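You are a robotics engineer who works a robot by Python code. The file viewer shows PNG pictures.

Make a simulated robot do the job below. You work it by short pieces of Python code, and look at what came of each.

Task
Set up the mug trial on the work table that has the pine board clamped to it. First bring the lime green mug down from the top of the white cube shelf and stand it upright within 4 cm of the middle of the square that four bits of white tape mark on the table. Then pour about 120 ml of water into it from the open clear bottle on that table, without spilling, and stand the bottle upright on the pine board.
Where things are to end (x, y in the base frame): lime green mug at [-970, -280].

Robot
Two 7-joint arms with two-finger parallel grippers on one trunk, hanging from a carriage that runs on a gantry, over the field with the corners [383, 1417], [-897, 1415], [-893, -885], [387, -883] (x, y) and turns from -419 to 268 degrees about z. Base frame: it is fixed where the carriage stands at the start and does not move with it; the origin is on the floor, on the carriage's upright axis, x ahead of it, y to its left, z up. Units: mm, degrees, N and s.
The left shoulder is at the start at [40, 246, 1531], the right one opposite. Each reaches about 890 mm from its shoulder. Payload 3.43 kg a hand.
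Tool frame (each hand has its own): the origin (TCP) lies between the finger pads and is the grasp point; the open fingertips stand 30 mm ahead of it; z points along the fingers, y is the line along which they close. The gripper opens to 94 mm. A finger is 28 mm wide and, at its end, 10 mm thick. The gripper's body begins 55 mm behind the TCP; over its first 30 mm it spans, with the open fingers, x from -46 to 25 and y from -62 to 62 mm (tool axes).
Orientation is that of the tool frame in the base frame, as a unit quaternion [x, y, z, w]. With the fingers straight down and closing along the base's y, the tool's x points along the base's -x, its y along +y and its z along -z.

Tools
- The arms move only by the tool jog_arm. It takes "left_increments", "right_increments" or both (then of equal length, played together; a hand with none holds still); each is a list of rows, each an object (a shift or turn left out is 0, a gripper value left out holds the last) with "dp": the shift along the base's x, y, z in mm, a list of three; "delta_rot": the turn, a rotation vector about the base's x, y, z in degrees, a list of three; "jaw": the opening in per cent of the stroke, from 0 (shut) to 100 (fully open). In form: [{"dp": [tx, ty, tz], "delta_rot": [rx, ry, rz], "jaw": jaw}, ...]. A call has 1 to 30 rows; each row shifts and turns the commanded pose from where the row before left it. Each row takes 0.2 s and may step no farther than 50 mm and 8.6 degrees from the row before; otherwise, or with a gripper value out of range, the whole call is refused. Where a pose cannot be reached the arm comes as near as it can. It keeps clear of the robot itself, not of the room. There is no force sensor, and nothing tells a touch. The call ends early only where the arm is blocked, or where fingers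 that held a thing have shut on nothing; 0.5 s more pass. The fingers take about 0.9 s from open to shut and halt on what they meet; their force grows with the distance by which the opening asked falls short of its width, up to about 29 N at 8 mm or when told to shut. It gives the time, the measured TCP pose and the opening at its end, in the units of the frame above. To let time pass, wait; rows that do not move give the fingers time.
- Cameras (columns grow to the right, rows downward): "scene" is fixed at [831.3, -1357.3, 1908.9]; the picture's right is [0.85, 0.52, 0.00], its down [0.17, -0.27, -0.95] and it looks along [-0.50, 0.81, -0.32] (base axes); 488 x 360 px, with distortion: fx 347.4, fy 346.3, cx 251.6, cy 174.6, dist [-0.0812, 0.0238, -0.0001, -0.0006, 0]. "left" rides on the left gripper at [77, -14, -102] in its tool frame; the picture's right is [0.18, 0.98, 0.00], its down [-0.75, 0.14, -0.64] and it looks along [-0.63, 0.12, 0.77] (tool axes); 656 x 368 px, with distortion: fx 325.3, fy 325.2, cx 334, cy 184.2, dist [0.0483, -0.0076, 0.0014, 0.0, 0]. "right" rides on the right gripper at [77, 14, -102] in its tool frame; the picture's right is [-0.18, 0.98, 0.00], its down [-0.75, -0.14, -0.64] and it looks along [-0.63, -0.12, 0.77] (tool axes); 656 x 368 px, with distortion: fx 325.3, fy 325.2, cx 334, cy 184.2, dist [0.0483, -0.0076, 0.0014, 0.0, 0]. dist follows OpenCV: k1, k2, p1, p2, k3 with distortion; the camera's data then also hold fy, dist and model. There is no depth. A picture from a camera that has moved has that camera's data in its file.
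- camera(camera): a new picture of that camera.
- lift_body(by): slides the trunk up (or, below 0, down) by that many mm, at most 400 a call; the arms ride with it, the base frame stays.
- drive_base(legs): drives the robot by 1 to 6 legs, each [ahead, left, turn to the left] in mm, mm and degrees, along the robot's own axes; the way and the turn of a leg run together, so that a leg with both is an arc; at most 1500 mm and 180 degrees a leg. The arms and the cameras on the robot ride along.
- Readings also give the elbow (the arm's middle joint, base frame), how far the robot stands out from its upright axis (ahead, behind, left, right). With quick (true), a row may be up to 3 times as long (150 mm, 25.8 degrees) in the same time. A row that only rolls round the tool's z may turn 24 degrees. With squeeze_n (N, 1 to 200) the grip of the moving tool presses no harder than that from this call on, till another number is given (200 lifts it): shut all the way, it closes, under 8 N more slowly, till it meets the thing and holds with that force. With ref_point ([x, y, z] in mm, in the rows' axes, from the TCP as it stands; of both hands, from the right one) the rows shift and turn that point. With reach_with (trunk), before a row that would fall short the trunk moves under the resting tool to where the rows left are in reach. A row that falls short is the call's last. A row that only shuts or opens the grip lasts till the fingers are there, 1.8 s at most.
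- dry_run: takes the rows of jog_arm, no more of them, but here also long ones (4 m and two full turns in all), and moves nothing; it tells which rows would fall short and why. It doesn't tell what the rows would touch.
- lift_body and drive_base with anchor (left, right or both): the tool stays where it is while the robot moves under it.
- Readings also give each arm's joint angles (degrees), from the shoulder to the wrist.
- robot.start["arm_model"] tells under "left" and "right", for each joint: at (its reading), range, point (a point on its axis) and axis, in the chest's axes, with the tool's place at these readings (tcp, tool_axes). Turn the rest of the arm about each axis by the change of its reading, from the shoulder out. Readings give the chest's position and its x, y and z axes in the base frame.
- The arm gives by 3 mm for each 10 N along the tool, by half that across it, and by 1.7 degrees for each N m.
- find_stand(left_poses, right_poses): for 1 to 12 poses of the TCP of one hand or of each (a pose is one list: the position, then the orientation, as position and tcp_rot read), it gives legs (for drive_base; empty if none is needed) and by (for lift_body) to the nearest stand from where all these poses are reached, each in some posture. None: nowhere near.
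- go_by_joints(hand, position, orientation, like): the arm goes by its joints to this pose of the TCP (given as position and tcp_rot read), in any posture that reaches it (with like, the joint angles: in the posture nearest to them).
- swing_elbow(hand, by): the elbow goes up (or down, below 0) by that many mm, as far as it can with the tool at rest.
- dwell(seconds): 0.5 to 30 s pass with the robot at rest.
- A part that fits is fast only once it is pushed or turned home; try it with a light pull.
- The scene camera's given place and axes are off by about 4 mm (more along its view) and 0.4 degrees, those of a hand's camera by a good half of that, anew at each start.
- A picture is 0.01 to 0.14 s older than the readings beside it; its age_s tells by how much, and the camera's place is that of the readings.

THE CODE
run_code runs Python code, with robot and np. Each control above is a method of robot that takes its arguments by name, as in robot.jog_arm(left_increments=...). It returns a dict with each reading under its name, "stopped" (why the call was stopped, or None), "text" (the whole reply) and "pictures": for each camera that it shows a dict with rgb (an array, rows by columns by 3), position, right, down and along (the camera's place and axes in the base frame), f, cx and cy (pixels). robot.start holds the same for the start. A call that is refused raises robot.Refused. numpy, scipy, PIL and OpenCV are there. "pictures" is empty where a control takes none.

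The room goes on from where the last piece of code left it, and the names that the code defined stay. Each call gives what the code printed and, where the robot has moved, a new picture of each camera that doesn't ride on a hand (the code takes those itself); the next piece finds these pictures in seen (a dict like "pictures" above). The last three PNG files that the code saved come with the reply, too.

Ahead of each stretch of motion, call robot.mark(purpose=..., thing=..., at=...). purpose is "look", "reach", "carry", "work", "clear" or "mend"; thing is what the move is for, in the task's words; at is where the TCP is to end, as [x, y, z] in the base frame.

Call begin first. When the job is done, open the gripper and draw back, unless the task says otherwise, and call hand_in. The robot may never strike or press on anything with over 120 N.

Request:
begin()

```text
The code runs in /workdir/runs/start0.
time_s: 0.0
left_position: [315.6, -52.5, 998.7]
left_tcp_rot: [-0.001, 1.0, 0.0, 0.0]
left_finger_gap: 94.2
left_joint angles: [1.4, -1.7, -46.7, 92.1, -1.8, -94.3, 48.6]
left_elbow: [68.9, 215.9, 1194.7]
right_position: [273.3, -374.1, 1000.2]
right_tcp_rot: [0.0, 1.0, 0.0, 0.0]
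right_finger_gap: 94.3
right_joint angles: [-2.6, 63.7, -32.0, 109.9, -65.7, -36.2, 109.0]
right_elbow: [59.6, -542.5, 1364.9]
trunk travel left (down, up): [-684.0, 97.0]
robot x, y, heading: [0.9, -3.1, -0.1]
stands out: [371.0, 94.0, 315.0, 625.0]
chest position: [0.5, -0.7, 1530.5]
chest axes: [[1.0, 0.0, 0.0], [0.0, 1.0, 0.0], [0.0, 0.0, 1.0]]
at 0 s; pictures: scene
```

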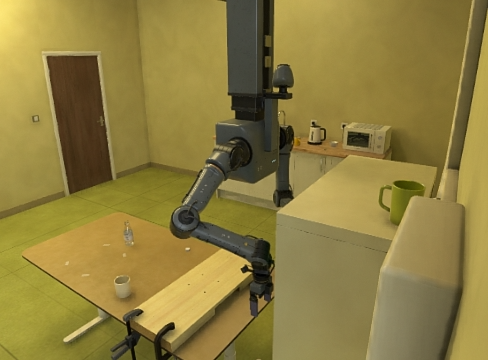

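```python
from PIL import Image
import json
print({k:v for k,v in robot.start.items() if k not in('pictures',)})
P={}
for c in ['scene','left','right']:
    r=robot.camera(camera=c)
    p=r['pictures'][c];P[c]=p
    print(c,{k:v for k,v in p.items() if k!='rgb'})
    im=Image.fromarray(p['rgb']); s=3 if c=='scene' else 2
    im.resize((im.width*s,im.height*s),Image.LANCZOS).save(c+'.png')
```

```text
{'stopped': None, 'text': 'time_s: 0.0\nleft_position: [315.6, -52.5, 998.7]\nleft_tcp_rot: [-0.001, 1.0, 0.0, 0.0]\nleft_finger_gap: 94.2\nleft_joint angles: [1.4, -1.7, -46.7, 92.1, -1.8, -94.3, 48.6]\nleft_elbow: [68.9, 215.9, 1194.7]\nright_position: [273.3, -374.1, 1000.2]\nright_tcp_rot: [0.0, 1.0, 0.0, 0.0]\nright_finger_gap: 94.3\nright_joint angles: [-2.6, 63.7, -32.0, 109.9, -65.7, -36.2, 109.0]\nright_elbow: [59.6, -542.5, 1364.9]\ntrunk travel left (down, up): [-684.0, 97.0]\nrobot x, y, heading: [0.9, -3.1, -0.1]\nstands out: [371.0, 94.0, 315.0, 625.0]\nchest position: [0.5, -0.7, 1530.5]\nchest axes: [[1.0, 0.0, 0.0], [0.0, 1.0, 0.0], [0.0, 0.0, 1.0]]', 'time_s': 0.0, 'left_position': [315.6, -52.5, 998.7], 'left_tcp_rot': [-0.001, 1.0, 0.0, 0.0], 'left_finger_gap': 94.2, 'left_joint angles': [1.4, -1.7, -46.7, 92.1, -1.8, -94.3, 48.6], 'left_elbow': [68.9, 215.9, 1194.7], 'right_position': [273.3, -374.1, 1000.2], 'right_tcp_rot': [0.0, 1.0, 0.0, 0.0], 'right_finger_gap': 94.3, 'right_joint angles': [-2.6, 63.7, -32.0, 109.9, -65.7, -36.2, 109.0], 'right_elbow': [59.6, -542.5, 1364.9], 'trunk travel left (down, up)': [-684.0, 97.0], 'robot x, y, heading': [0.9, -3.1, -0.1], 'stands out': [371.0, 94.0, 315.0, 625.0], 'chest position': [0.5, -0.7, 1530.5], 'chest axes': [[1.0, 0.0, 0.0], [0.0, 1.0, 0.0], [0.0, 0.0, 1.0]], 'arm_model': {'left': {'at': [1.43, -1.72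, -46.72, 92.06, -1.85, -94.29, 48.59], 'range': [[-66.0, 170.0], [-23.0, 147.0], [-147.0, 147.0], [2.0, 144.0], [-84.0, 84.0], [-115.0, 115.0], [-172.0, 172.0]], 'point': [[40.0, 173.2, 0.0], [40.0, 246.2, 0.0], [42.5, 243.1, -101.5], [69.9, 213.2, -337.3], [264.9, 5.9, -347.3], [316.4, -52.5, -341.4], [316.4, -52.5, -396.4]], 'axis': [[0.0, -1.0, 0.0], [0.9997, 0.0, 0.025], [-0.025, 0.0301, 0.9992], [-0.7283, -0.6852, 0.0024], [-0.0495, 0.0562, 0.9972], [-0.75, -0.6614, 0.0], [0.0, 0.0, 1.0]], 'slides': [False, False, False, False, False, False, False], 'tcp': [316.4, -52.5, -531.4], 'tool_axes': [[-1.0, 0.0001, 0.0], [0.0001, 1.0, 0.0], [0.0, 0.0, -1.0]]}, 'right': {'at': [-2.57, 63.7, -32.05, 109.91, -65.72, -36.23, 108.99], 'range': [[-66.0, 170.0], [-23.0, 147.0], [-147.0, 147.0], [2.0, 144.0], [-84.0, 84.0], [-115.0, 115.0], [-172.0, 172.0]], 'point': [[40.0, -173.2, 0.0], [40.0, -246.2, 0.0], [38.0, -337.3, -45.0], [59.1, -542.5, -166.0], [288.9, -417.4, -278.4], [273.8, -373.7, -341.4], [273.8, -373.7, -396.4]], 'axis': [[0.0, -1.0, 0.0], [-0.999, 0.0, 0.0448], [-0.0199, -0.8965, -0.4427], [0.5641, -0.3756, 0.7353], [0.2625, -0.7628, -0.591], [0.9456, 0.3254, 0.0], [0.0, 0.0, -1.0]], 'slides': [False, False, False, False, False, False, False], 'tcp': [273.8, -373.7, -531.4], 'tool_axes': [[-1.0, 0.0, 0.0], [0.0, 1.0, 0.0], [0.0, 0.0, -1.0]]}}}
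scene {'position': array([  831.3, -1357.3,  1908.9]), 'right': array([0.8526, 0.5226, 0.    ]), 'down': array([ 0.1666, -0.2719, -0.9478]), 'along': array([-0.4953,  0.8081, -0.3189]), 'f': 347.4, 'cx': 251.6, 'cy': 174.6, 'fy': 346.3, 'dist': array([-0.0812,  0.0238, -0.0001, -0.0006,  0.    ]), 'model': 'radial', 'age_s': 0.076}
left {'position': array([ 239.8,  -66.1, 1102. ]), 'right': array([-0.1834,  0.983 , -0.0011]), 'down': array([0.7535, 0.1412, 0.642 ]), 'along': array([ 0.6313,  0.1169, -0.7667]), 'f': 325.3, 'cx': 334.0, 'cy': 184.2, 'fy': 325.2, 'dist': array([ 0.0483, -0.0076,  0.0014,  0.    ,  0.    ]), 'model': 'radial', 'age_s': 0.08}
right {'position': array([ 197.2, -358.9, 1102.5]), 'right': array([ 0.1848,  0.9828, -0.0016]), 'down': array([ 0.7536, -0.1406,  0.6421]), 'along': array([ 0.6308, -0.1199, -0.7666]), 'f': 325.3, 'cx': 334.0, 'cy': 184.2, 'fy': 325.2, 'dist': array([ 0.0483, -0.0076,  0.0014,  0.    ,  0.    ]), 'model': 'radial', 'age_s': 0.096}
at 0 s; pictures: scene.png, left.png, right.png
```

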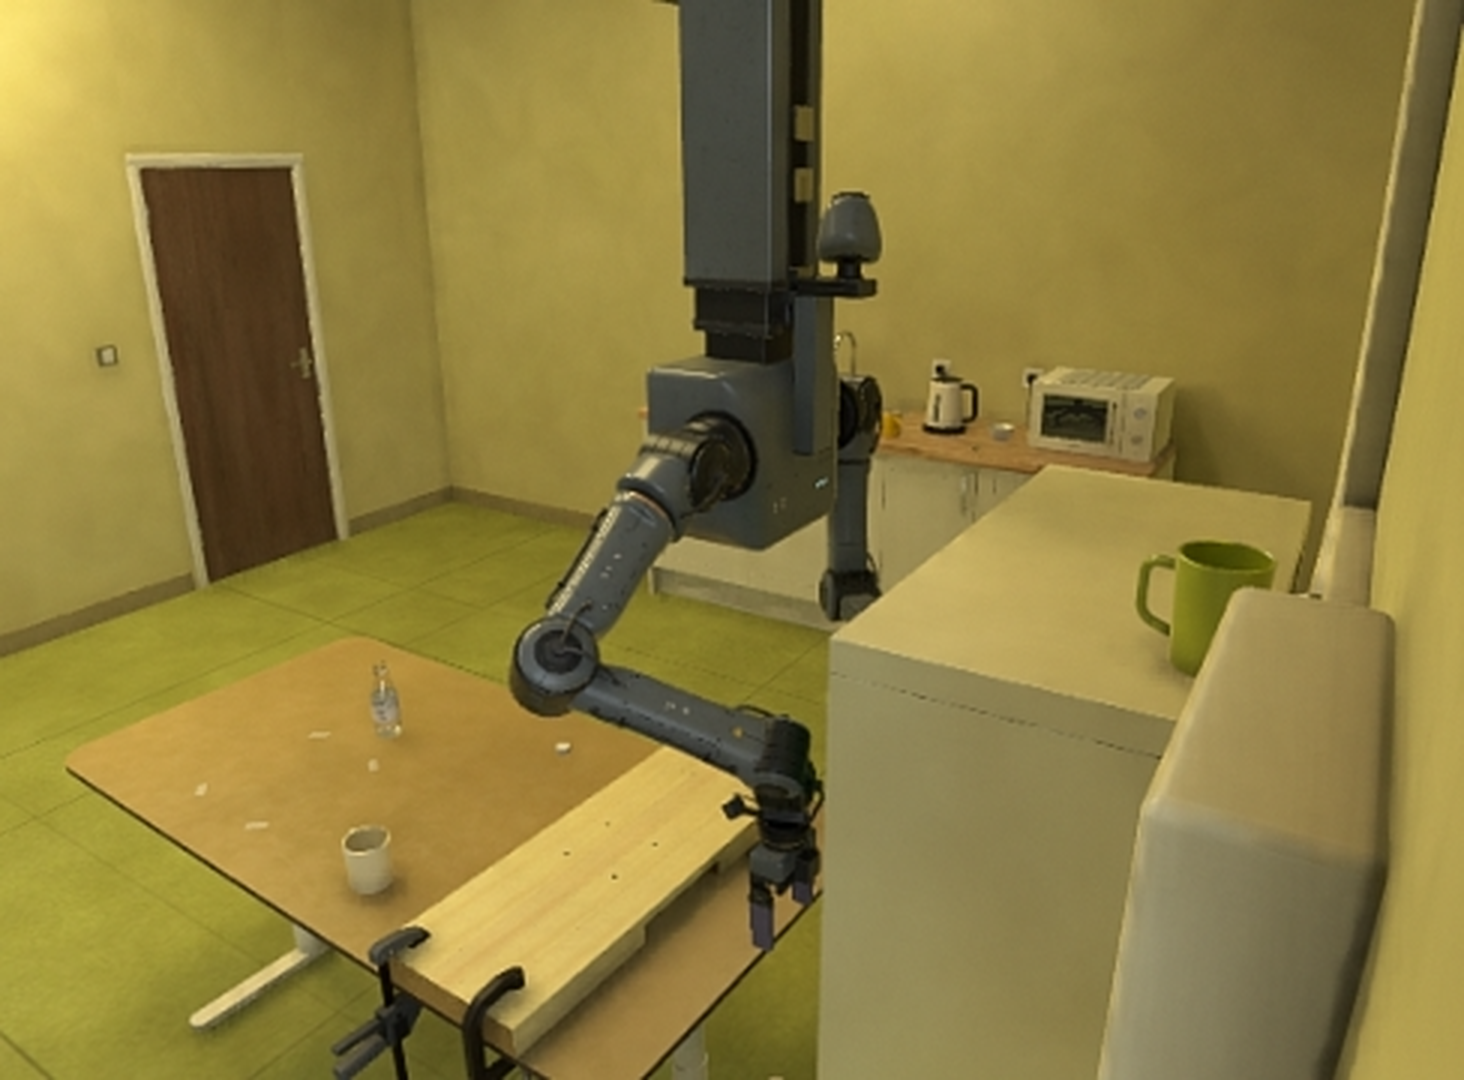

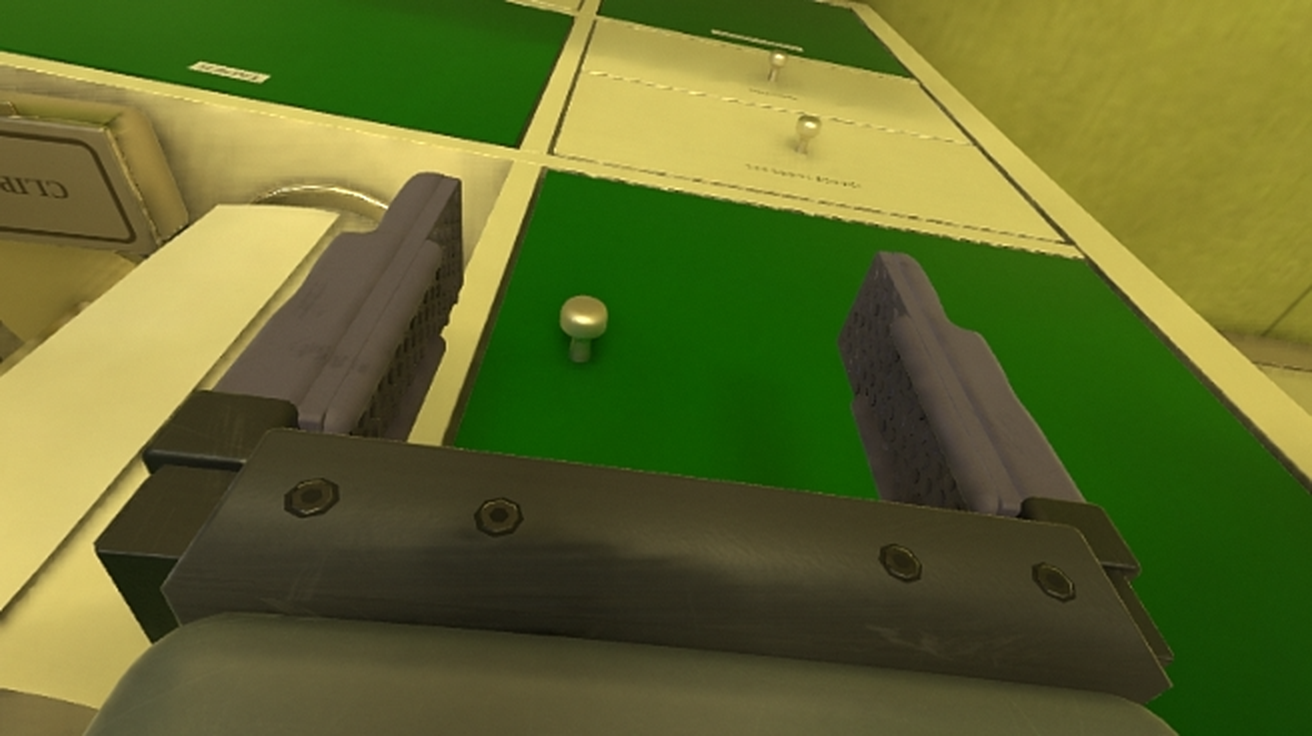

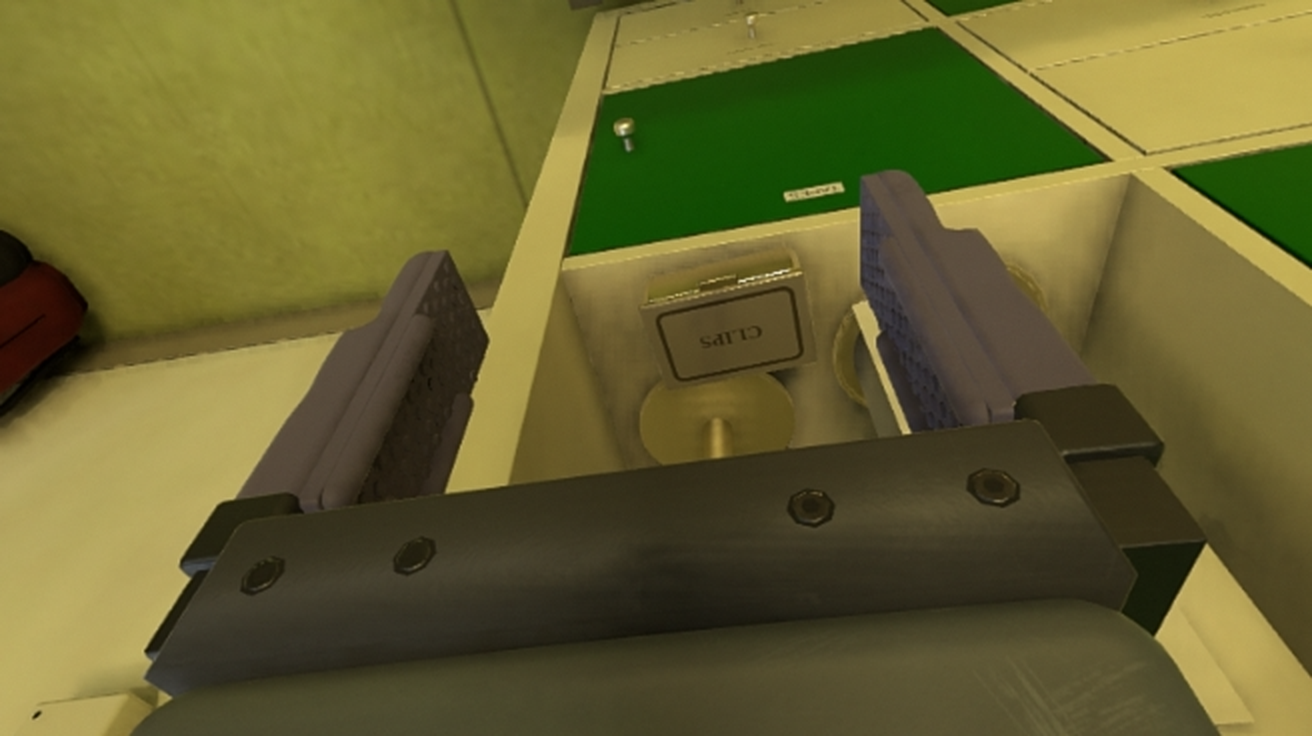

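```python
import cv2
from scipy.spatial.transform import Rotation as R, Slerp
np.set_printoptions(precision=1,suppress=True,linewidth=160)
def KD(p): return np.array([[p['f'],0,p['cx']],[0,p.get('fy',p['f']),p['cy']],[0,0,1.]]),np.array(p['dist'],float)
def axes(p): return np.array([p['right'],p['down'],p['along']],float)
def ray(p,u,v):
    K,D=KD(p); n=cv2.undistortPointsIter(np.array([[[u,v]]],float),K,D,None,None,(3,50,1e-9))[0,0]
    d=axes(p).T@np.array([n[0],n[1],1.]); return np.array(p['position'],float),d/np.linalg.norm(d)
def hit(p,u,v,val,ax=2):
    o,d=ray(p,u,v); return o+d*(val-o[ax])/d[ax]
def proj(p,X):
    K,D=KD(p); X=np.atleast_2d(np.array(X,float)); c=(X-p['position'])@axes(p).T
    return cv2.projectPoints(c,np.zeros(3),np.zeros(3),K,D)[0][:,0]
def tri(obs):
    A=np.zeros((3,3));b=np.zeros(3);rs=[]
    for p,u,v in obs:
        o,d=ray(p,u,v);M=np.eye(3)-np.outer(d,d);A+=M;b+=M@o;rs.append((o,M))
    X=np.linalg.solve(A,b);return X,[round(float(np.linalg.norm(M@(X-o))),1) for o,M in rs]
from PIL import ImageDraw
def crop(p,box,s,name,pts=None,grid=10,gain=1):
    x0,y0,x1,y1=box
    a=np.clip(p['rgb'].astype(float)*gain,0,255).astype(np.uint8)
    im=Image.fromarray(a).crop(box).resize(((x1-x0)*s,(y1-y0)*s),Image.BICUBIC);d=ImageDraw.Draw(im)
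    if grid:
        for x in range(-(-x0//grid)*grid,x1,grid):
            X=(x-x0+.5)*s;d.line([X,0,X,8],fill='red');d.text((X+2,8),str(x),fill='red')
        for y in range(-(-y0//grid)*grid,y1,grid):
            Y=(y-y0+.5)*s;d.line([0,Y,8,Y],fill='red');d.text((10,Y-4),str(y),fill='red')
    if pts is not None:
        for u,v in pts:
            X=(u-x0+.5)*s;Y=(v-y0+.5)*s;d.ellipse([X-1.2,Y-1.2,X+1.2,Y+1.2],fill='magenta')
    im.save(name)
S=P['scene']
def avg(c,n=8):
    ps=[robot.camera(camera=c)['pictures'][c] for i in range(n)]
    p=dict(ps[0]);p['rgb']=np.mean([q['rgb'] for q in ps],0).round().astype(np.uint8);return p
S=avg('scene');S0=S
print('cross',tri([(P['left'],531/2,157/2),(P['right'],1140/2,164/2)]))
for z in (1470,1500):
  print(z,[hit(S,u/3,v/3,z) for u,v in[(831,638),(1046,465),(1310,502)]])
for z in (700,740,780):
  print(z,np.mean([hit(S,u/3-.33,v/3-.33,z) for u,v in[(320,735),(373,765),(257,825),(201,790)]],0))
crop(S,(365,165,440,235),12,'a.png');crop(S,(55,205,205,310),8,'b.png');crop(S,(115,215,145,252),24,'c.png',grid=5)
```

```text
cross (array([ 403.8, -117.9,  726.7]), [0.2, 0.2])
1470 [array([ 401.5, -510.7, 1470. ]), array([ 392.4,  251. , 1470. ]), array([ 781.4,  258. , 1470. ])]
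1500 [array([ 430.8, -568.5, 1500. ]), array([ 422.4,  141. , 1500. ]), array([ 784.8,  147.6, 1500. ])]
700 [-1009.2  -260.5   700. ]
740 [-948.3 -296.8  740. ]
780 [-887.4 -333.1  780. ]
at 0 s; pictures: a.png, b.png, c.png
```

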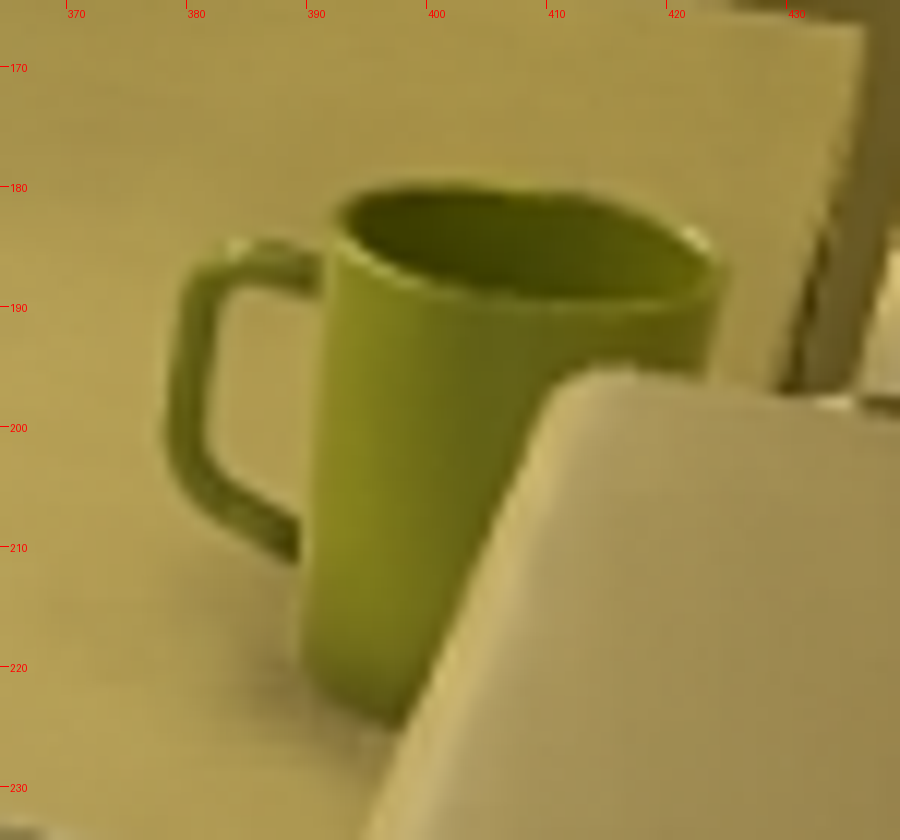

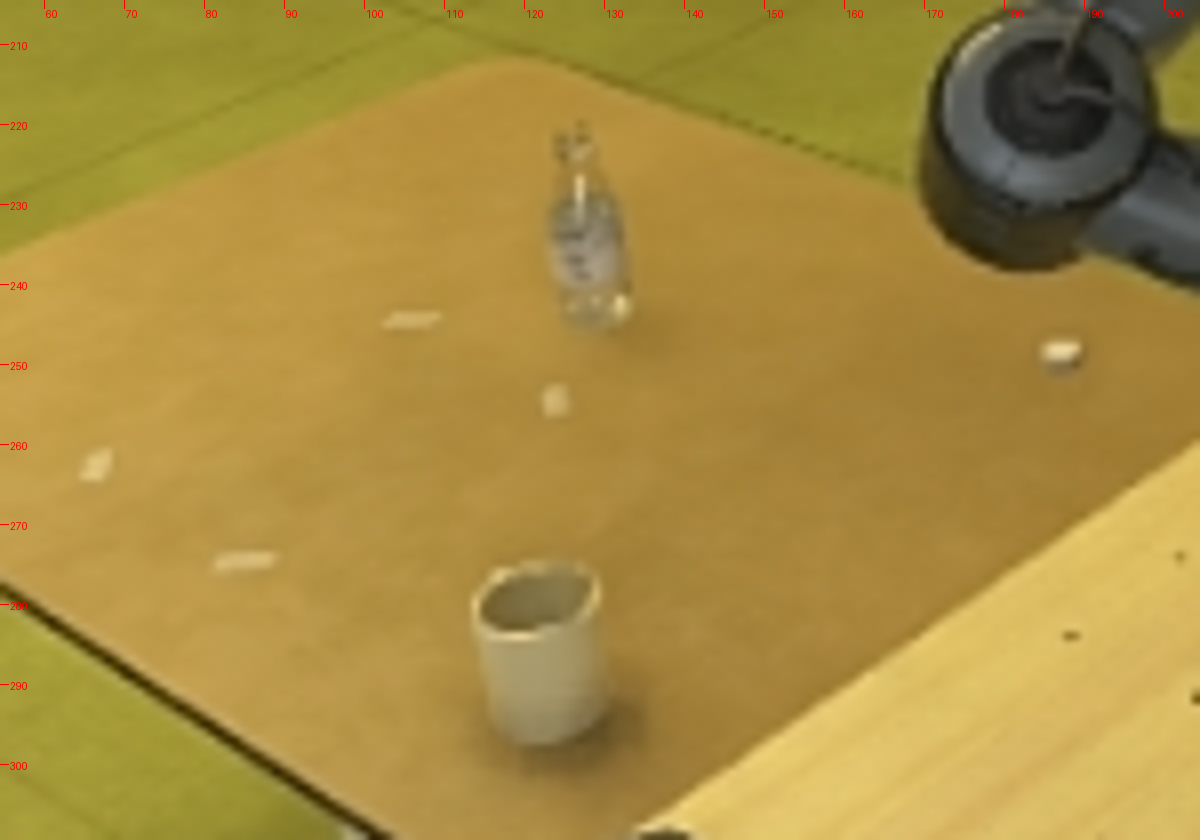

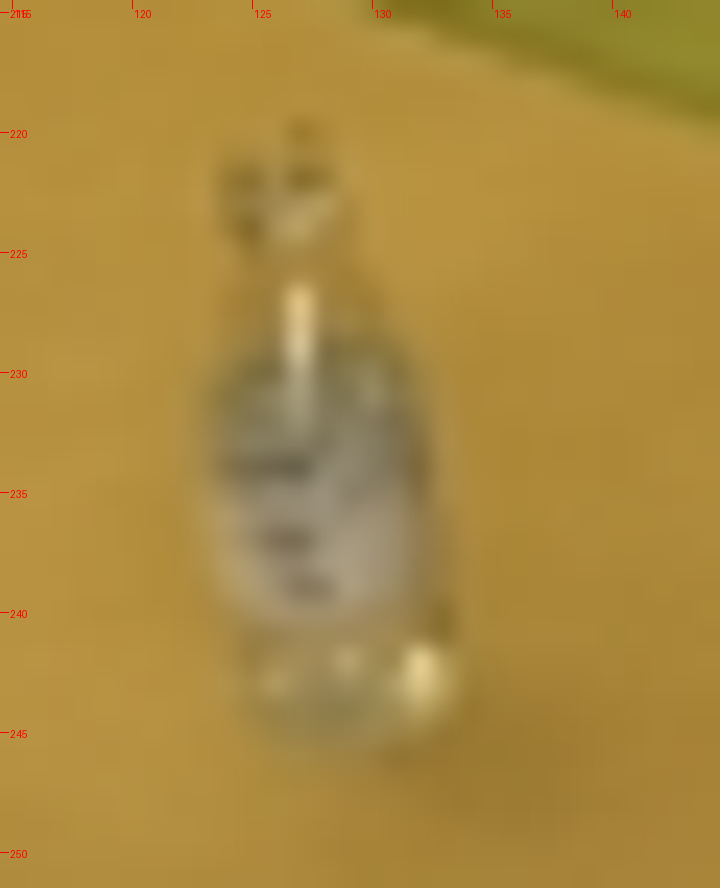

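```python
def circ(c,r,n=36):
    t=np.linspace(0,2*np.pi,n,endpoint=False);return np.array(c)+r*np.c_[np.cos(t),np.sin(t),0*t]
from scipy.optimize import least_squares
rim=[(392.2,183),(395,180.5),(402,179.7),(412,180.5),(420,183),(425,187),(420,190),(410,190.3),(400,188.5)]
base=[(389.6,219.5),(391,222),(394,224),(397.5,225.3)]
def f(q):
    x,y,r,h=q
    return [np.linalg.norm(hit(S,u,v,1470+h)[:2]-[x,y])-r for u,v in rim]+[np.linalg.norm(hit(S,u,v,1472)[:2]-[x,y])-(r-1) for u,v in base]
s=least_squares(f,[680,-450,40,100]);print(s.x,s.fun)
mx,my,mr,mh=s.x
print('handle',[hit(S,u,v,my,1) for u,v in [(378,200),(380,186),(390,186),(389,211)]])
for z in (1555,1560,1565,1570): print(hit(S,383,185,z),hit(S,391,186,z))
crop(S,(365,165,440,235),12,'a.png',pts=np.r_[proj(S,circ([mx,my,1470],mr)),proj(S,circ([mx,my,1470+mh],mr))])
T=724
for n,(u,v) in dict(t1=(106,244.3),t2=(124,254.5),t3=(85,274.5),t4=(66.5,262.5),bottle=(129,242.8),cap=(187,249.5),cup=(123,293),c1=(20,256),c2=(119,210),edge=(215,359),edge2=(273,298),e3=(175,357)).items(): print(n,hit(S,u,v,T))
b=hit(S,129,242.8,T); print(hit(S,126,221.5,b[0],0), np.linalg.norm(b-S['position']))
for z in (760,790):
  print([hit(S,u/3,v/3,z) for u,v in [(668,746),(390,955),(512,1032),(750,825)]])
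print('wallbox',[hit(S,u/3,v/3,x,0) for u,v in [(1390,620),(1380,865)] for x in (790,800)])
print('wall', hit(P['right'],100,183,0),hit(P['left'],640,168,0))
crop(S,(100,230,290,360),7,'b.png');crop(S,(340,0,488,360),3,'c.png',grid=20)
```

```text
[ 742.8 -435.4   41.   130.7] [ -1.6  -0.9  -0.7   1.4   0.1   0.3  -0.7   0.1   0.9  20.7   5.3  -7.9 -17. ]
handle [array([ 672.3, -435.4, 1542.9]), array([ 672.9, -435.4, 1584. ]), array([ 698.5, -435.4, 1589. ]), array([ 704.9, -435.4, 1517.4])]
[ 664.6 -339.6 1555. ] [ 687. -336. 1555.]
[ 667. -354. 1560.] [ 689.1 -350.4 1560. ]
[ 669.3 -368.4 1565. ] [ 691.1 -364.8 1565. ]
[ 671.7 -382.7 1570. ] [ 693.1 -379.3 1570. ]
t1 [-1073.3  -133.3   724. ]
t2 [-864.4 -152.8  724. ]
t3 [-879.2 -425.1  724. ]
t4 [-1090.9  -412.    724. ]
bottle [-957.2  -34.3  724. ]
cap [-564.2  111.7  724. ]
cup [-553.5 -415.6  724. ]
c1 [-1417.6  -537.5   724. ]
c2 [-1462.9   285.6   724. ]
edge [ 127.4 -501.   724. ]
edge2 [145.5 -24.4 724. ]
e3 [ -21.4 -582.7  724. ]
[-957.2  -35.1  885.4] 2520.522298757659
[array([-335.9,  195.2,  760. ]), array([-330.9, -552. ,  760. ]), array([ -59.4, -564.2,  760. ]), array([-37.9,  43.8, 760. ])]
[array([-305.4,  154.6,  790. ]), array([-300.5, -573. ,  790. ]), array([ -36.1, -584.9,  790. ]), array([-15.2,   7.2, 790. ])]
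wallbox [array([  790. , -2171. ,  2208.9]), array([  800. , -1974. ,  2136.2]), array([  790. , -1824.1,  2196.7]), array([  800., -1711.,  2127.])]
wall [  911.2 -1522.8     0. ] [ 829.1 1317.6    0. ]
at 0 s; pictures: a.png, b.png, c.png
```

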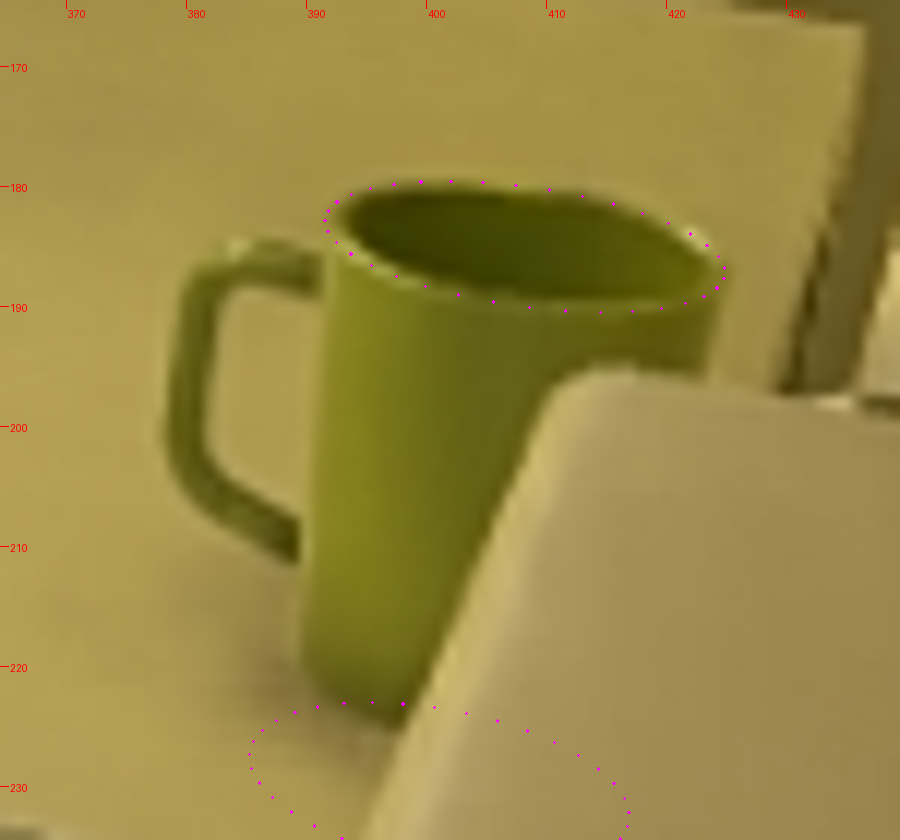

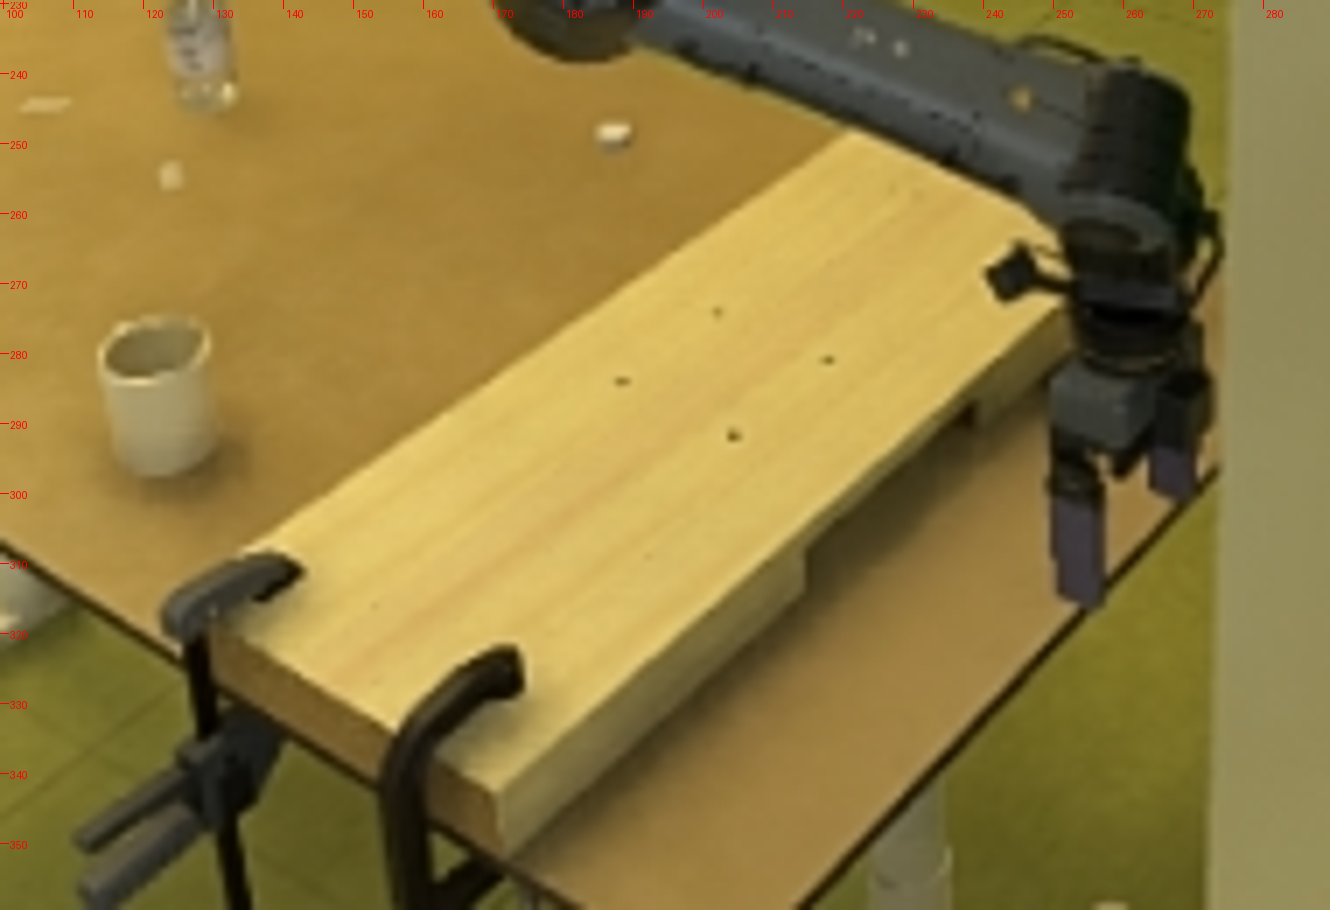

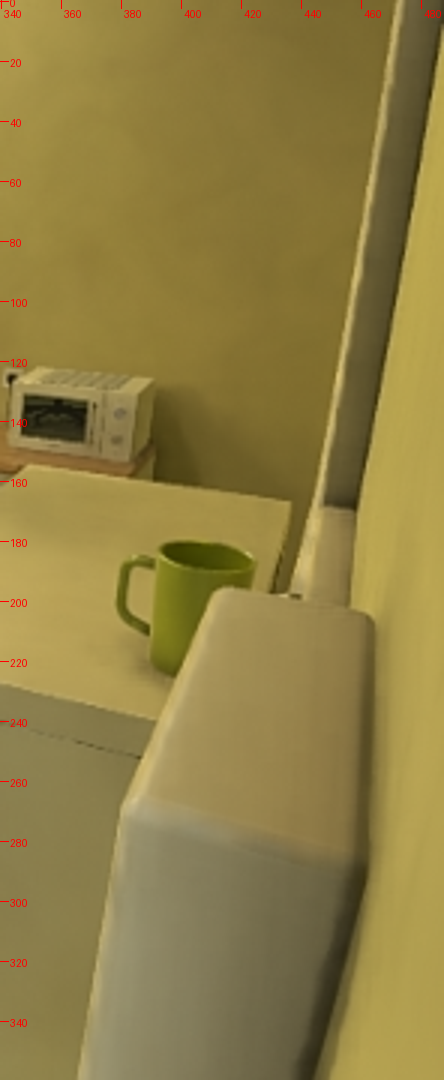

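```python
s=least_squares(f,[735,-340,44,100]);print(s.x,s.fun)
mx,my,mr,mh=s.x
print('handle',[hit(S,u,v,my,1) for u,v in [(378,200),(380,186),(390,186),(389,211)]])
crop(S,(365,165,440,235),12,'a.png',pts=np.r_[proj(S,circ([mx,my,1470],mr)),proj(S,circ([mx,my,1470+mh],mr))])
AM=robot.start['arm_model']
def fk(h,q,all=False):
    m=AM[h];Rm=np.eye(3);t=np.zeros(3);pts=[]
    for i in range(7):
        a=np.array(m['axis'][i]);a=a/np.linalg.norm(a);p=np.array(m['point'][i])
        pts.append(Rm@p+t)
        Ri=R.from_rotvec(a*np.radians(q[i]-m['at'][i])).as_matrix()
        t=Rm@(p-Ri@p)+t;Rm=Rm@Ri
    pos=Rm@np.array(m['tcp'])+t;Rt=Rm@np.array(m['tool_axes']).T
    return (pos,Rt,np.array(pts)) if all else (pos,Rt)
for h in ('left','right'):
    print(fk(h,[0]*7,True))
help(robot.dry_run)
```

```text
[ 738.4 -373.8   43.2  110.2] [ 0.4  0.7  0.3  1.5 -0.6 -0.7 -1.3  0.6  2.3 -4.1 -0.9  0.9  1. ]
handle [array([ 661.7, -373.8, 1518.4]), array([ 662.3, -373.8, 1562.3]), array([ 689.7, -373.8, 1567.6]), array([ 696.5, -373.8, 1491.2])]
(array([  40. ,  246.1, -889.9]), array([[-1.,  0., -0.],
       [ 0.,  1., -0.],
       [ 0., -0., -1.]]), array([[  40. ,  173.2,    0. ],
       [  40. ,  246.2,    0. ],
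       [  40. ,  246.1, -101.6],
       [  71.3,  246.2, -338.8],
       [  40. ,  246.1, -621.8],
       [  40.1,  246.1, -699.9],
       [  40. ,  246.1, -754.9]]))
(array([  40.1, -246.1, -889.9]), array([[-1.,  0.,  0.],
       [ 0.,  1.,  0.],
       [-0.,  0., -1.]]), array([[  40. , -173.2,    0. ],
       [  40. , -246.2,    0. ],
       [  40. , -246.2, -101.6],
       [  71.3, -246.2, -338.7],
       [  40. , -246.2, -621.8],
       [  40.1, -246.1, -699.9],
       [  40.1, -246.1, -754.9]]))
Help on function call in module __main__:

call(**given)
at 0 s; pictures: a.png
```

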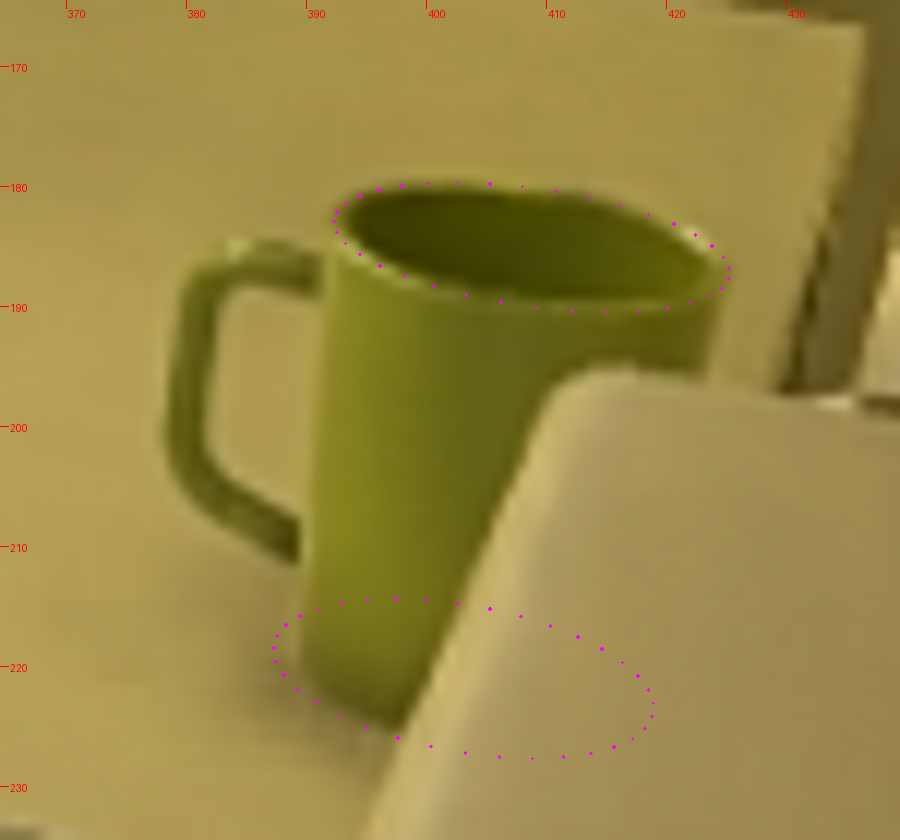

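```python
def Rz(a): return R.from_euler('z',a,degrees=True)
def tool(yaw,pitch):
    # camera on top; fingers point along heading yaw, pitched down
    y,p=np.radians([yaw,pitch]); z=np.array([np.cos(y)*np.cos(p),np.sin(y)*np.cos(p),-np.sin(p)])
    x=np.array([np.cos(y)*np.sin(p),np.sin(y)*np.sin(p),np.cos(p)]);return R.from_matrix(np.c_[x,np.cross(z,x),z])
def toc(st,p,Rt): return Rz(-st[2]).apply(np.array(p)-[st[0],st[1],st[3]]),Rz(-st[2])*Rt
def tow(st,p): return Rz(st[2]).apply(p)+[st[0],st[1],st[3]]
def ik(h,st,p,Rt,q0,w=0.02,wm=0.0):
    pc,Rc=toc(st,p,Rt);rg=np.array(AM[h]['range']);q0=np.clip(np.array(q0,float),rg[:,0]+1.1,rg[:,1]-1.1);mid=rg.mean(1);half=(rg[:,1]-rg[:,0])/2
    Rm=Rc.as_matrix()
    def f(q):
        a,b=fk(h,q);return np.r_[a-pc,300*R.from_matrix(b@Rm.T).as_rotvec(),w*(q-q0),wm*((q-mid)/half)**3]
    s=least_squares(f,q0,bounds=(rg[:,0]+1,rg[:,1]-1),max_nfev=60)
    return s.x,np.linalg.norm(s.fun[:6]),tow(st,fk(h,s.x,True)[2])
from scipy.interpolate import PchipInterpolator,CubicSpline
from scipy.spatial.transform import RotationSpline
def timed(ps,Rs,vmax=45,wmax=8,ramp=3,n=None):
    d=np.maximum(np.linalg.norm(np.diff(ps,axis=0),axis=1)/vmax,np.degrees((Rs[1:]*Rs[:-1].inv()).magnitude())/wmax)+1e-9
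    c=np.r_[0,np.cumsum(d)];L=c[-1]
    def prof(n): i=np.arange(n);return np.minimum(1,np.minimum(i+1,n-i)/(ramp+0.))
    if n is None:
        n=1
        while prof(n).sum()<L:n+=1
    v=prof(n);s=np.r_[0,np.cumsum(v)]/v.sum()*L;s[-1]=L
    return np.c_[[np.interp(s,c,ps[:,k]) for k in range(3)]].T,Slerp(c,Rs)(np.clip(s,0,L))
def path(wps,**k):
    ps=np.array([w[0] for w in wps],float);Rs=R.concatenate([w[1] for w in wps])
    d=np.maximum(np.linalg.norm(np.diff(ps,axis=0),axis=1)/45,np.degrees((Rs[1:]*Rs[:-1].inv()).magnitude())/8)+1e-6
    t=np.r_[0,np.cumsum(d)];tt=np.linspace(0,t[-1],400)
    return timed(PchipInterpolator(t,ps)(tt),Slerp(t,Rs)(tt),**k)
def rows(ps,Rs):
    return [{'dp':(ps[i+1]-ps[i]).tolist(),'delta_rot':(Rs[i+1]*Rs[i].inv()).as_rotvec(degrees=True).tolist()} for i in range(len(ps)-1)]
def leg(st,x,y,hd):
    d=Rz(-st[2]).apply([x-st[0],y-st[1],0]);a=hd-st[2];t=np.radians(a)
    k=1 if abs(t)<1e-6 else (t/2)/np.sin(t/2);v=k*Rz(-a/2).apply(d);return [float(v[0]),float(v[1]),float(a)]
def state(r): return [*r['robot x, y, heading'],r['chest position'][2]]
def pose(r,h): return np.array(r[h+'_position'],float),R.from_quat(r[h+'_tcp_rot'])
last=robot.start
st0=state(last);st1=[-120,-330,-30,1620]
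p0,R0=pose(last,'left');pc,Rc=toc(st0,p0,R0);p1=tow(st1,pc);R1=Rz(st1[2])*Rc
print(leg(st0,*st1[:3]),p1)
Rg=tool(-15,55);G=np.array([738,-372,1555.]);pre=G-Rg.apply([0,0,115])
wps=[(p1,R1),([200,-430,1350],Rz(-65)*R1),([310,-360,1590],tool(30,75)),([480,-340,1670],tool(0,62)),(pre,Rg)]
ps,Rs=path(wps,vmax=48,wmax=8.3);print(len(ps))
q=last['left_joint angles']
for p,r_ in list(zip(ps,Rs))[::2]+[(G,Rg)]:
    q,e,pts=ik('left',st1,p,r_,q,wm=.5);print(p,q,round(e,1),pts[3],pts[5])
def emu(st,ps,Rs,stn):
    o=[toc(st,p,r_) for p,r_ in zip(ps,Rs)];return np.array([tow(stn,a) for a,b in o]),R.concatenate([Rz(stn[2])*b for a,b in o])
print(robot.dry_run(left_increments=rows(*emu(st1,ps,Rs,st0)))['text'])
```

```text
[-32.2341357072085, -351.050191375632, -29.9] [ 128.2 -529.7 1088.2]
26
[ 128.2 -529.7 1088.2] [  1.   -1.2 -46.6  92.7  -1.6 -94.3  48.5] 0.0 [  46.5 -176.6 1282.2] [ 128.2 -529.7 1278.2]
[ 134.3 -515.8 1120.9] [ -0.7  -0.4 -44.1  99.9  -5.  -99.7  40.9] 0.0 [  41.2 -167.  1281.1] [ 134.3 -515.8 1310.9]
[ 149.7 -489.  1186.8] [  -3.5   -1.3  -38.5  112.2   -9.1 -110.5   22.3] 0.0 [  27.7 -162.3 1280.9] [ 149.7 -489.  1376.8]
[ 168.6 -463.6 1253.6] [  -3.5    2.7  -38.1  122.7   -0.  -114.    -3. ] 29.8 [  39.7 -141.8 1279.8] [ 163.4 -450.7 1423.5]
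[ 190.2 -439.7 1321.1] [  -6.2    4.1  -33.1  132.1   -0.  -114.   -24.5] 73.7 [  32.1 -125.6 1280. ] [ 173.6 -406.7 1459.9]
[ 213.7 -416.8 1391.1] [  -6.9    6.6  -28.9  140.    -0.  -114.   -44.4] 122.8 [  37.9 -109.1 1280.9] [ 179.4 -367.1 1492.7]
[ 240.  -394.1 1467. ] [  -2.8    8.9  -24.5  143.    -0.  -114.   -64.9] 173.8 [  67.9 -108.2 1282.3] [ 198.8 -346.7 1521.9]
[ 272.9 -373.7 1539. ] [   4.6   10.5  -18.5  143.    -0.  -114.   -87.8] 214.0 [ 112.3 -120.2 1288.5] [ 231.  -332.6 1557.2]
[ 317.  -358.3 1596.7] [  12.2   12.6  -12.   143.    -0.  -114.  -111.7] 228.6 [ 158.3 -128.7 1301.9] [ 258.7 -311.  1598.7]
[ 394.1 -345.6 1647. ] [  31.7   13.1   -7.2  129.     0.  -114.  -134.7] 202.3 [ 247.5 -173.8 1354.7] [ 339.7 -322.6 1672. ]
[ 485.4 -340.  1670. ] [  49.    12.8   -4.4  110.3    0.  -114.  -154.5] 139.4 [ 308.  -209.  1426.4] [ 425.1 -331.5 1746.9]
[ 581.  -343.8 1666.9] [  61.6   12.    -1.8   91.     0.  -114.  -165.6] 63.5 [ 338.  -229.9 1489.8] [ 504.1 -332.8 1795.1]
[ 659.1 -352.6 1653.5] [  68.2   10.4    3.4   78.2   -6.1 -112.5 -169.6] 0.0 [ 347.  -242.6 1525.6] [ 554.7 -326.6 1810.2]
[ 738. -372. 1555.] [  66.7   11.8    3.5   60.1  -10.1  -92.4 -166.8] 0.0 [ 347.6 -233.2 1517.8] [ 632.7 -343.8 1710.6]
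left hand would fall short: row 5, 6, 7, 8, 9, 10, 11, 12, 13, 14, 15, 16, 17, 18, 19, 20, 21, 22, 23, 24, 25 (row 5: the arm would meet the robot's body; short by 35.0 mm and 8.0 degrees; another posture of the arm reaches the last pose; with reach_with the robot looks for a place from which the rows are in reach)
at 0 s; pictures: scene
```

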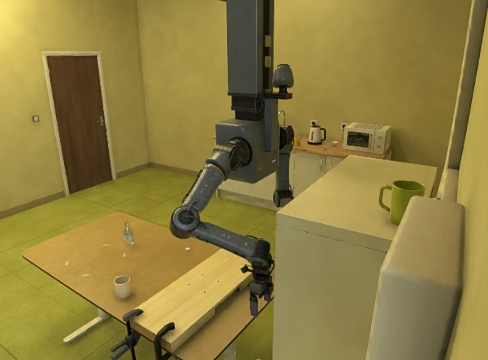

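```python
def toolb(yaw,pitch): return tool(yaw,pitch)*Rz(180)
st1=[-120,-330,-30,1620]
Rg=toolb(-15,52);G=np.array([738,-372,1555.]);pre=G-Rg.apply([0,0,115])
wps=[(p1,R1),([270,-490,1340],toolb(-35,52)),([345,-430,1590],toolb(-32,20)),([490,-365,1665],toolb(-22,32)),(pre,Rg)]
ps,Rs=path(wps);print(len(ps))
q=last['left_joint angles']
for p,r_ in list(zip(ps,Rs))[::2]+[(pre,Rg),(G,Rg)]:
    q,e,pts=ik('left',st1,p,r_,q,wm=.5);print(p,q,round(e,1),pts[3],pts[5],'tip',p+r_.apply([14,0,30]),'cam',p+r_.apply([77,-14,-102]))
print(robot.dry_run(left_increments=rows(*emu(st1,np.r_[ps,[G]],R.concatenate([Rs,Rg]),st0)))['text'])
```

```text
24
[ 128.2 -529.7 1088.2] [  1.   -1.2 -46.6  92.7  -1.6 -94.3  48.5] 0.0 [  46.5 -176.6 1282.2] [ 128.2 -529.7 1278.2] tip [ 116.  -522.7 1058.2] cam [  54.4 -503.6 1190.2]
[ 153.3 -525.4 1124.1] [  2.7   2.7 -47.9 100.2  -1.7 -96.   49.2] 0.0 [  66.1 -161.4 1281.9] [ 137.6 -515.4 1313.2] tip [ 143.7 -520.  1092.9] cam [  71.7 -493.2 1218.1]
[ 200.  -514.9 1197.9] [  7.   10.  -49.1 113.1  -2.9 -98.3  50.8] 0.0 [ 108.5 -136.8 1287.2] [ 153.8 -484.3 1379.7] tip [ 195.9 -512.6 1165.2] cam [ 105.3 -471.3 1273.2]
[ 241.2 -502.  1274.6] [ 11.7  16.1 -48.2 124.1  -4.7 -99.6  51.6] 0.0 [ 149.4 -118.4 1299.1] [ 166.5 -451.  1441.7] tip [ 242.7 -503.3 1241.6] cam [ 136.9 -448.9 1327.8]
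[ 275.3 -487.3 1354.4] [  16.3   20.7  -45.2  133.4   -6.3 -100.3   51.1] 0.0 [ 184.3 -107.2 1314.4] [ 175.2 -417.8 1500.2] tip [ 282.2 -492.1 1322.4] cam [ 165.1 -427.7 1383.3]
[ 296.9 -471.6 1438.2] [  21.7   21.7  -41.2  140.6   -6.8 -104.    49.3] 0.0 [ 212.7 -115.6 1329. ] [ 176.4 -391.1 1561.1] tip [ 308.4 -479.2 1408.1] cam [ 183.1 -412.  1445.4]
[ 315.9 -453.  1522.1] [  14.5  -22.    -6.6  143.   -67.  -109.9   53.1] 8.9 [  66.7 -303.9 1325.1] [ 182.1 -373.  1619. ] tip [ 331.7 -463.1 1494.8] cam [ 201.8 -395.6 1507.3]
[ 351.  -426.1 1597.2] [  26.4  -22.     0.5  143.   -60.6 -107.9   43.6] 17.8 [ 119.8 -330.5 1352.6] [ 208.8 -349.8 1669.8] tip [ 370.7 -438.1 1573.5] cam [ 238.8 -374.4 1561.6]
[ 415.3 -389.6 1644.3] [  38.4    2.7   -6.5  138.6   -8.1 -114.    16.3] 0.6 [ 247.3 -243.5 1374.2] [ 263.6 -313.5 1728.8] tip [ 433.7 -398.9 1618.3] cam [ 296.5 -346.2 1621.2]
[ 495.7 -364.3 1665. ] [  47.     7.3   -1.8  124.5   -0.1 -114.     7.6] 4.0 [ 290.2 -234.1 1413.8] [ 348.4 -305.1 1764.5] tip [ 512.2 -370.9 1637. ] cam [ 372.2 -330.1 1655.3]
[ 583.3 -356.4 1661.9] [  56.4    8.9    1.6  104.     0.2 -113.7    5. ] 0.0 [ 320.7 -238.6 1461. ] [ 451.2 -312.2 1791.1] tip [ 595.1 -360.5 1631.3] cam [ 458.2 -329.9 1674.9]
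[ 655.5 -353.8 1649.6] [  64.3   11.     1.9   83.9    0.1 -109.3    4.7] 0.0 [ 341.8 -236.3 1504.3] [ 539.2 -321.3 1796.3] tip [ 663.4 -356.  1617.5] cam [ 532.  -334.  1679.4]
[ 669.6 -353.7 1645.6] [  66.1   11.5    1.7   79.4    0.2 -108.     4.7] 0.0 [ 345.5 -235.8 1514. ] [ 556.6 -323.4 1795.3] tip [ 676.8 -355.6 1613.4] cam [ 546.7 -335.2 1678.6]
[ 738. -372. 1555.] [ 64.4  11.4   2.1  63.7   0.2 -90.6   4.7] 0.0 [ 342.5 -234.4 1504.5] [ 625.  -341.7 1704.7] tip [ 745.2 -373.9 1522.7] cam [ 615.1 -353.6 1588. ]
left hand would fall short: row 13, 14, 16, 17, 18, 19, 20, 21, 22, 23, 24 (row 13: joint 4, 5 at its end (1 is at the shoulder); short by 34.0 mm and 4.0 degrees; another posture of the arm reaches the last pose; with reach_with the robot looks for a place from which the rows are in reach)
at 0 s; pictures: scene
```

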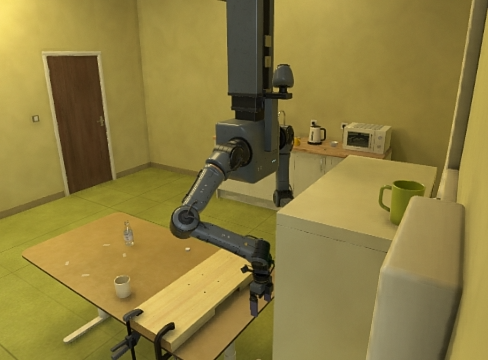

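```python
st1=[-160,-345,-30,1622]
p1=tow(st1,pc);R1=Rz(st1[2])*Rc
Rg=toolb(-15,50);G=np.array([738,-372,1555.]);pre=G-Rg.apply([0,0,115])
wps=[(p1,R1),([260,-510,1340],toolb(-35,50)),([350,-450,1590],toolb(-32,15)),([500,-385,1665],toolb(-22,25)),(pre,Rg)]
ps,Rs=path(wps);print(len(ps))
q=last['left_joint angles']
def edge(pts):
    seg=np.linspace(pts[3],pts[5],30);return np.min(np.hypot(np.maximum(0,398-seg[:,0]),np.maximum(0,seg[:,2]-1470)))
for p,r_ in list(zip(ps,Rs))[::2]+[(pre,Rg),(G,Rg)]:
    q,e,pts=ik('left',st1,p,r_,q,wm=.5);print(p,q,round(e,1),pts[3],round(edge(pts)),'tip',p+r_.apply([14,0,30]),'cam',p+r_.apply([77,-14,-102]))
print(robot.dry_run(left_increments=rows(*emu(st1,np.r_[ps,[G]],R.concatenate([Rs,Rg]),st0)))['text'])
print(leg(st0,*st1[:3]))
```

```text
24
[  88.2 -544.7 1090.2] [  1.   -1.2 -46.6  92.7  -1.6 -94.3  48.5] 0.0 [   6.5 -191.6 1284.2] 310 tip [  76.  -537.7 1060.2] cam [  14.4 -518.6 1192.2]
[ 117.3 -541.8 1123.8] [  2.9   2.5 -47.4  99.4  -1.8 -95.5  48.8] 0.0 [  26.8 -178.1 1284. ] 297 tip [ 107.8 -536.3 1092.6] cam [  35.7 -509.5 1217.7]
[ 172.  -533.4 1193.8] [  7.2   9.5 -47.7 111.2  -2.9 -96.8  49.5] 0.0 [  69.3 -154.8 1289.4] 273 tip [ 168.1 -531.2 1161. ] cam [  77.  -489.8 1268.6]
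[ 220.9 -522.3 1267.5] [ 11.7  15.7 -46.  121.2  -4.3 -96.7  49.4] 0.0 [ 109.4 -135.4 1301. ] 253 tip [ 222.6 -523.7 1234.5] cam [ 116.1 -469.1 1319.7]
[ 262.4 -509.1 1345.3] [ 15.8  20.7 -42.6 129.6  -5.6 -95.4  48.2] 0.0 [ 143.5 -120.3 1316.2] 238 tip [ 269.8 -514.2 1313.4] cam [ 152.  -449.  1372.2]
[ 290.2 -494.  1428.6] [ 21.   23.7 -38.8 136.4  -6.3 -96.5  48. ] 0.0 [ 175.1 -118.  1333.7] 223 tip [ 302.6 -502.2 1399. ] cam [ 176.5 -434.1 1431.4]
[ 313.  -475.6 1512.8] [ 25.8  24.2 -33.  141.4  -5.8 -96.9  44.1] 0.0 [ 199.  -125.3 1349. ] 199 tip [ 329.9 -486.5 1486.5] cam [ 199.8 -418.5 1491.9]
[ 349.5 -450.3 1589.5] [ 25.6  18.8 -17.9 143.  -16.8 -90.4  41.9] 0.2 [ 192.4 -148.6 1343. ] 205 tip [ 371.  -463.7 1568.1] cam [ 241.6 -399.3 1541.7]
[ 414.9 -417.2 1639.6] [ 34.4   4.4  -4.5 134.7 -10.6 -99.3  17.9] 0.0 [ 197.4 -239.6 1360.9] 179 tip [ 435.7 -427.9 1616.2] cam [ 299.7 -374.2 1602.1]
[ 494.1 -386.7 1664.8] [  44.3    4.3    3.4  121.6   -9.2 -100.9   10.6] 0.0 [ 234.9 -257.5 1402.1] 138 tip [ 513.9 -394.8 1639.6] cam [ 373.4 -352.1 1637.4]
[ 580.7 -365.8 1662.2] [  55.9    7.3    7.3  100.5   -8.4 -104.3    7.7] 0.0 [ 276.9 -258.6 1459.5] 103 tip [ 595.1 -370.8 1632.8] cam [ 455.1 -338.5 1663.5]
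[ 652.6 -354.4 1647.9] [  65.8   11.6    6.4   78.    -7.6 -102.4    7.7] 0.0 [ 306.1 -247.3 1514.5] 99 tip [ 661.9 -357.  1616.2] cam [ 528.  -334.2 1672.2]
[ 666.6 -352.9 1643.1] [  67.9   12.4    5.8   72.9   -7.4 -101.4    7.8] 0.0 [ 310.8 -244.9 1526.7] 103 tip [ 674.9 -355.1 1611.1] cam [ 542.7 -334.2 1671.7]
[ 738. -372. 1555.] [ 69.1  13.8   3.3  52.6  -5.9 -82.3   7.7] 0.0 [ 314.6 -239.4 1534.2] 96 tip [ 746.3 -374.2 1523. ] cam [ 614.1 -353.3 1583.6]
every row is in reach
[-67.36446490008099, -376.2066436294234, -29.9]
at 0 s; pictures: scene
```

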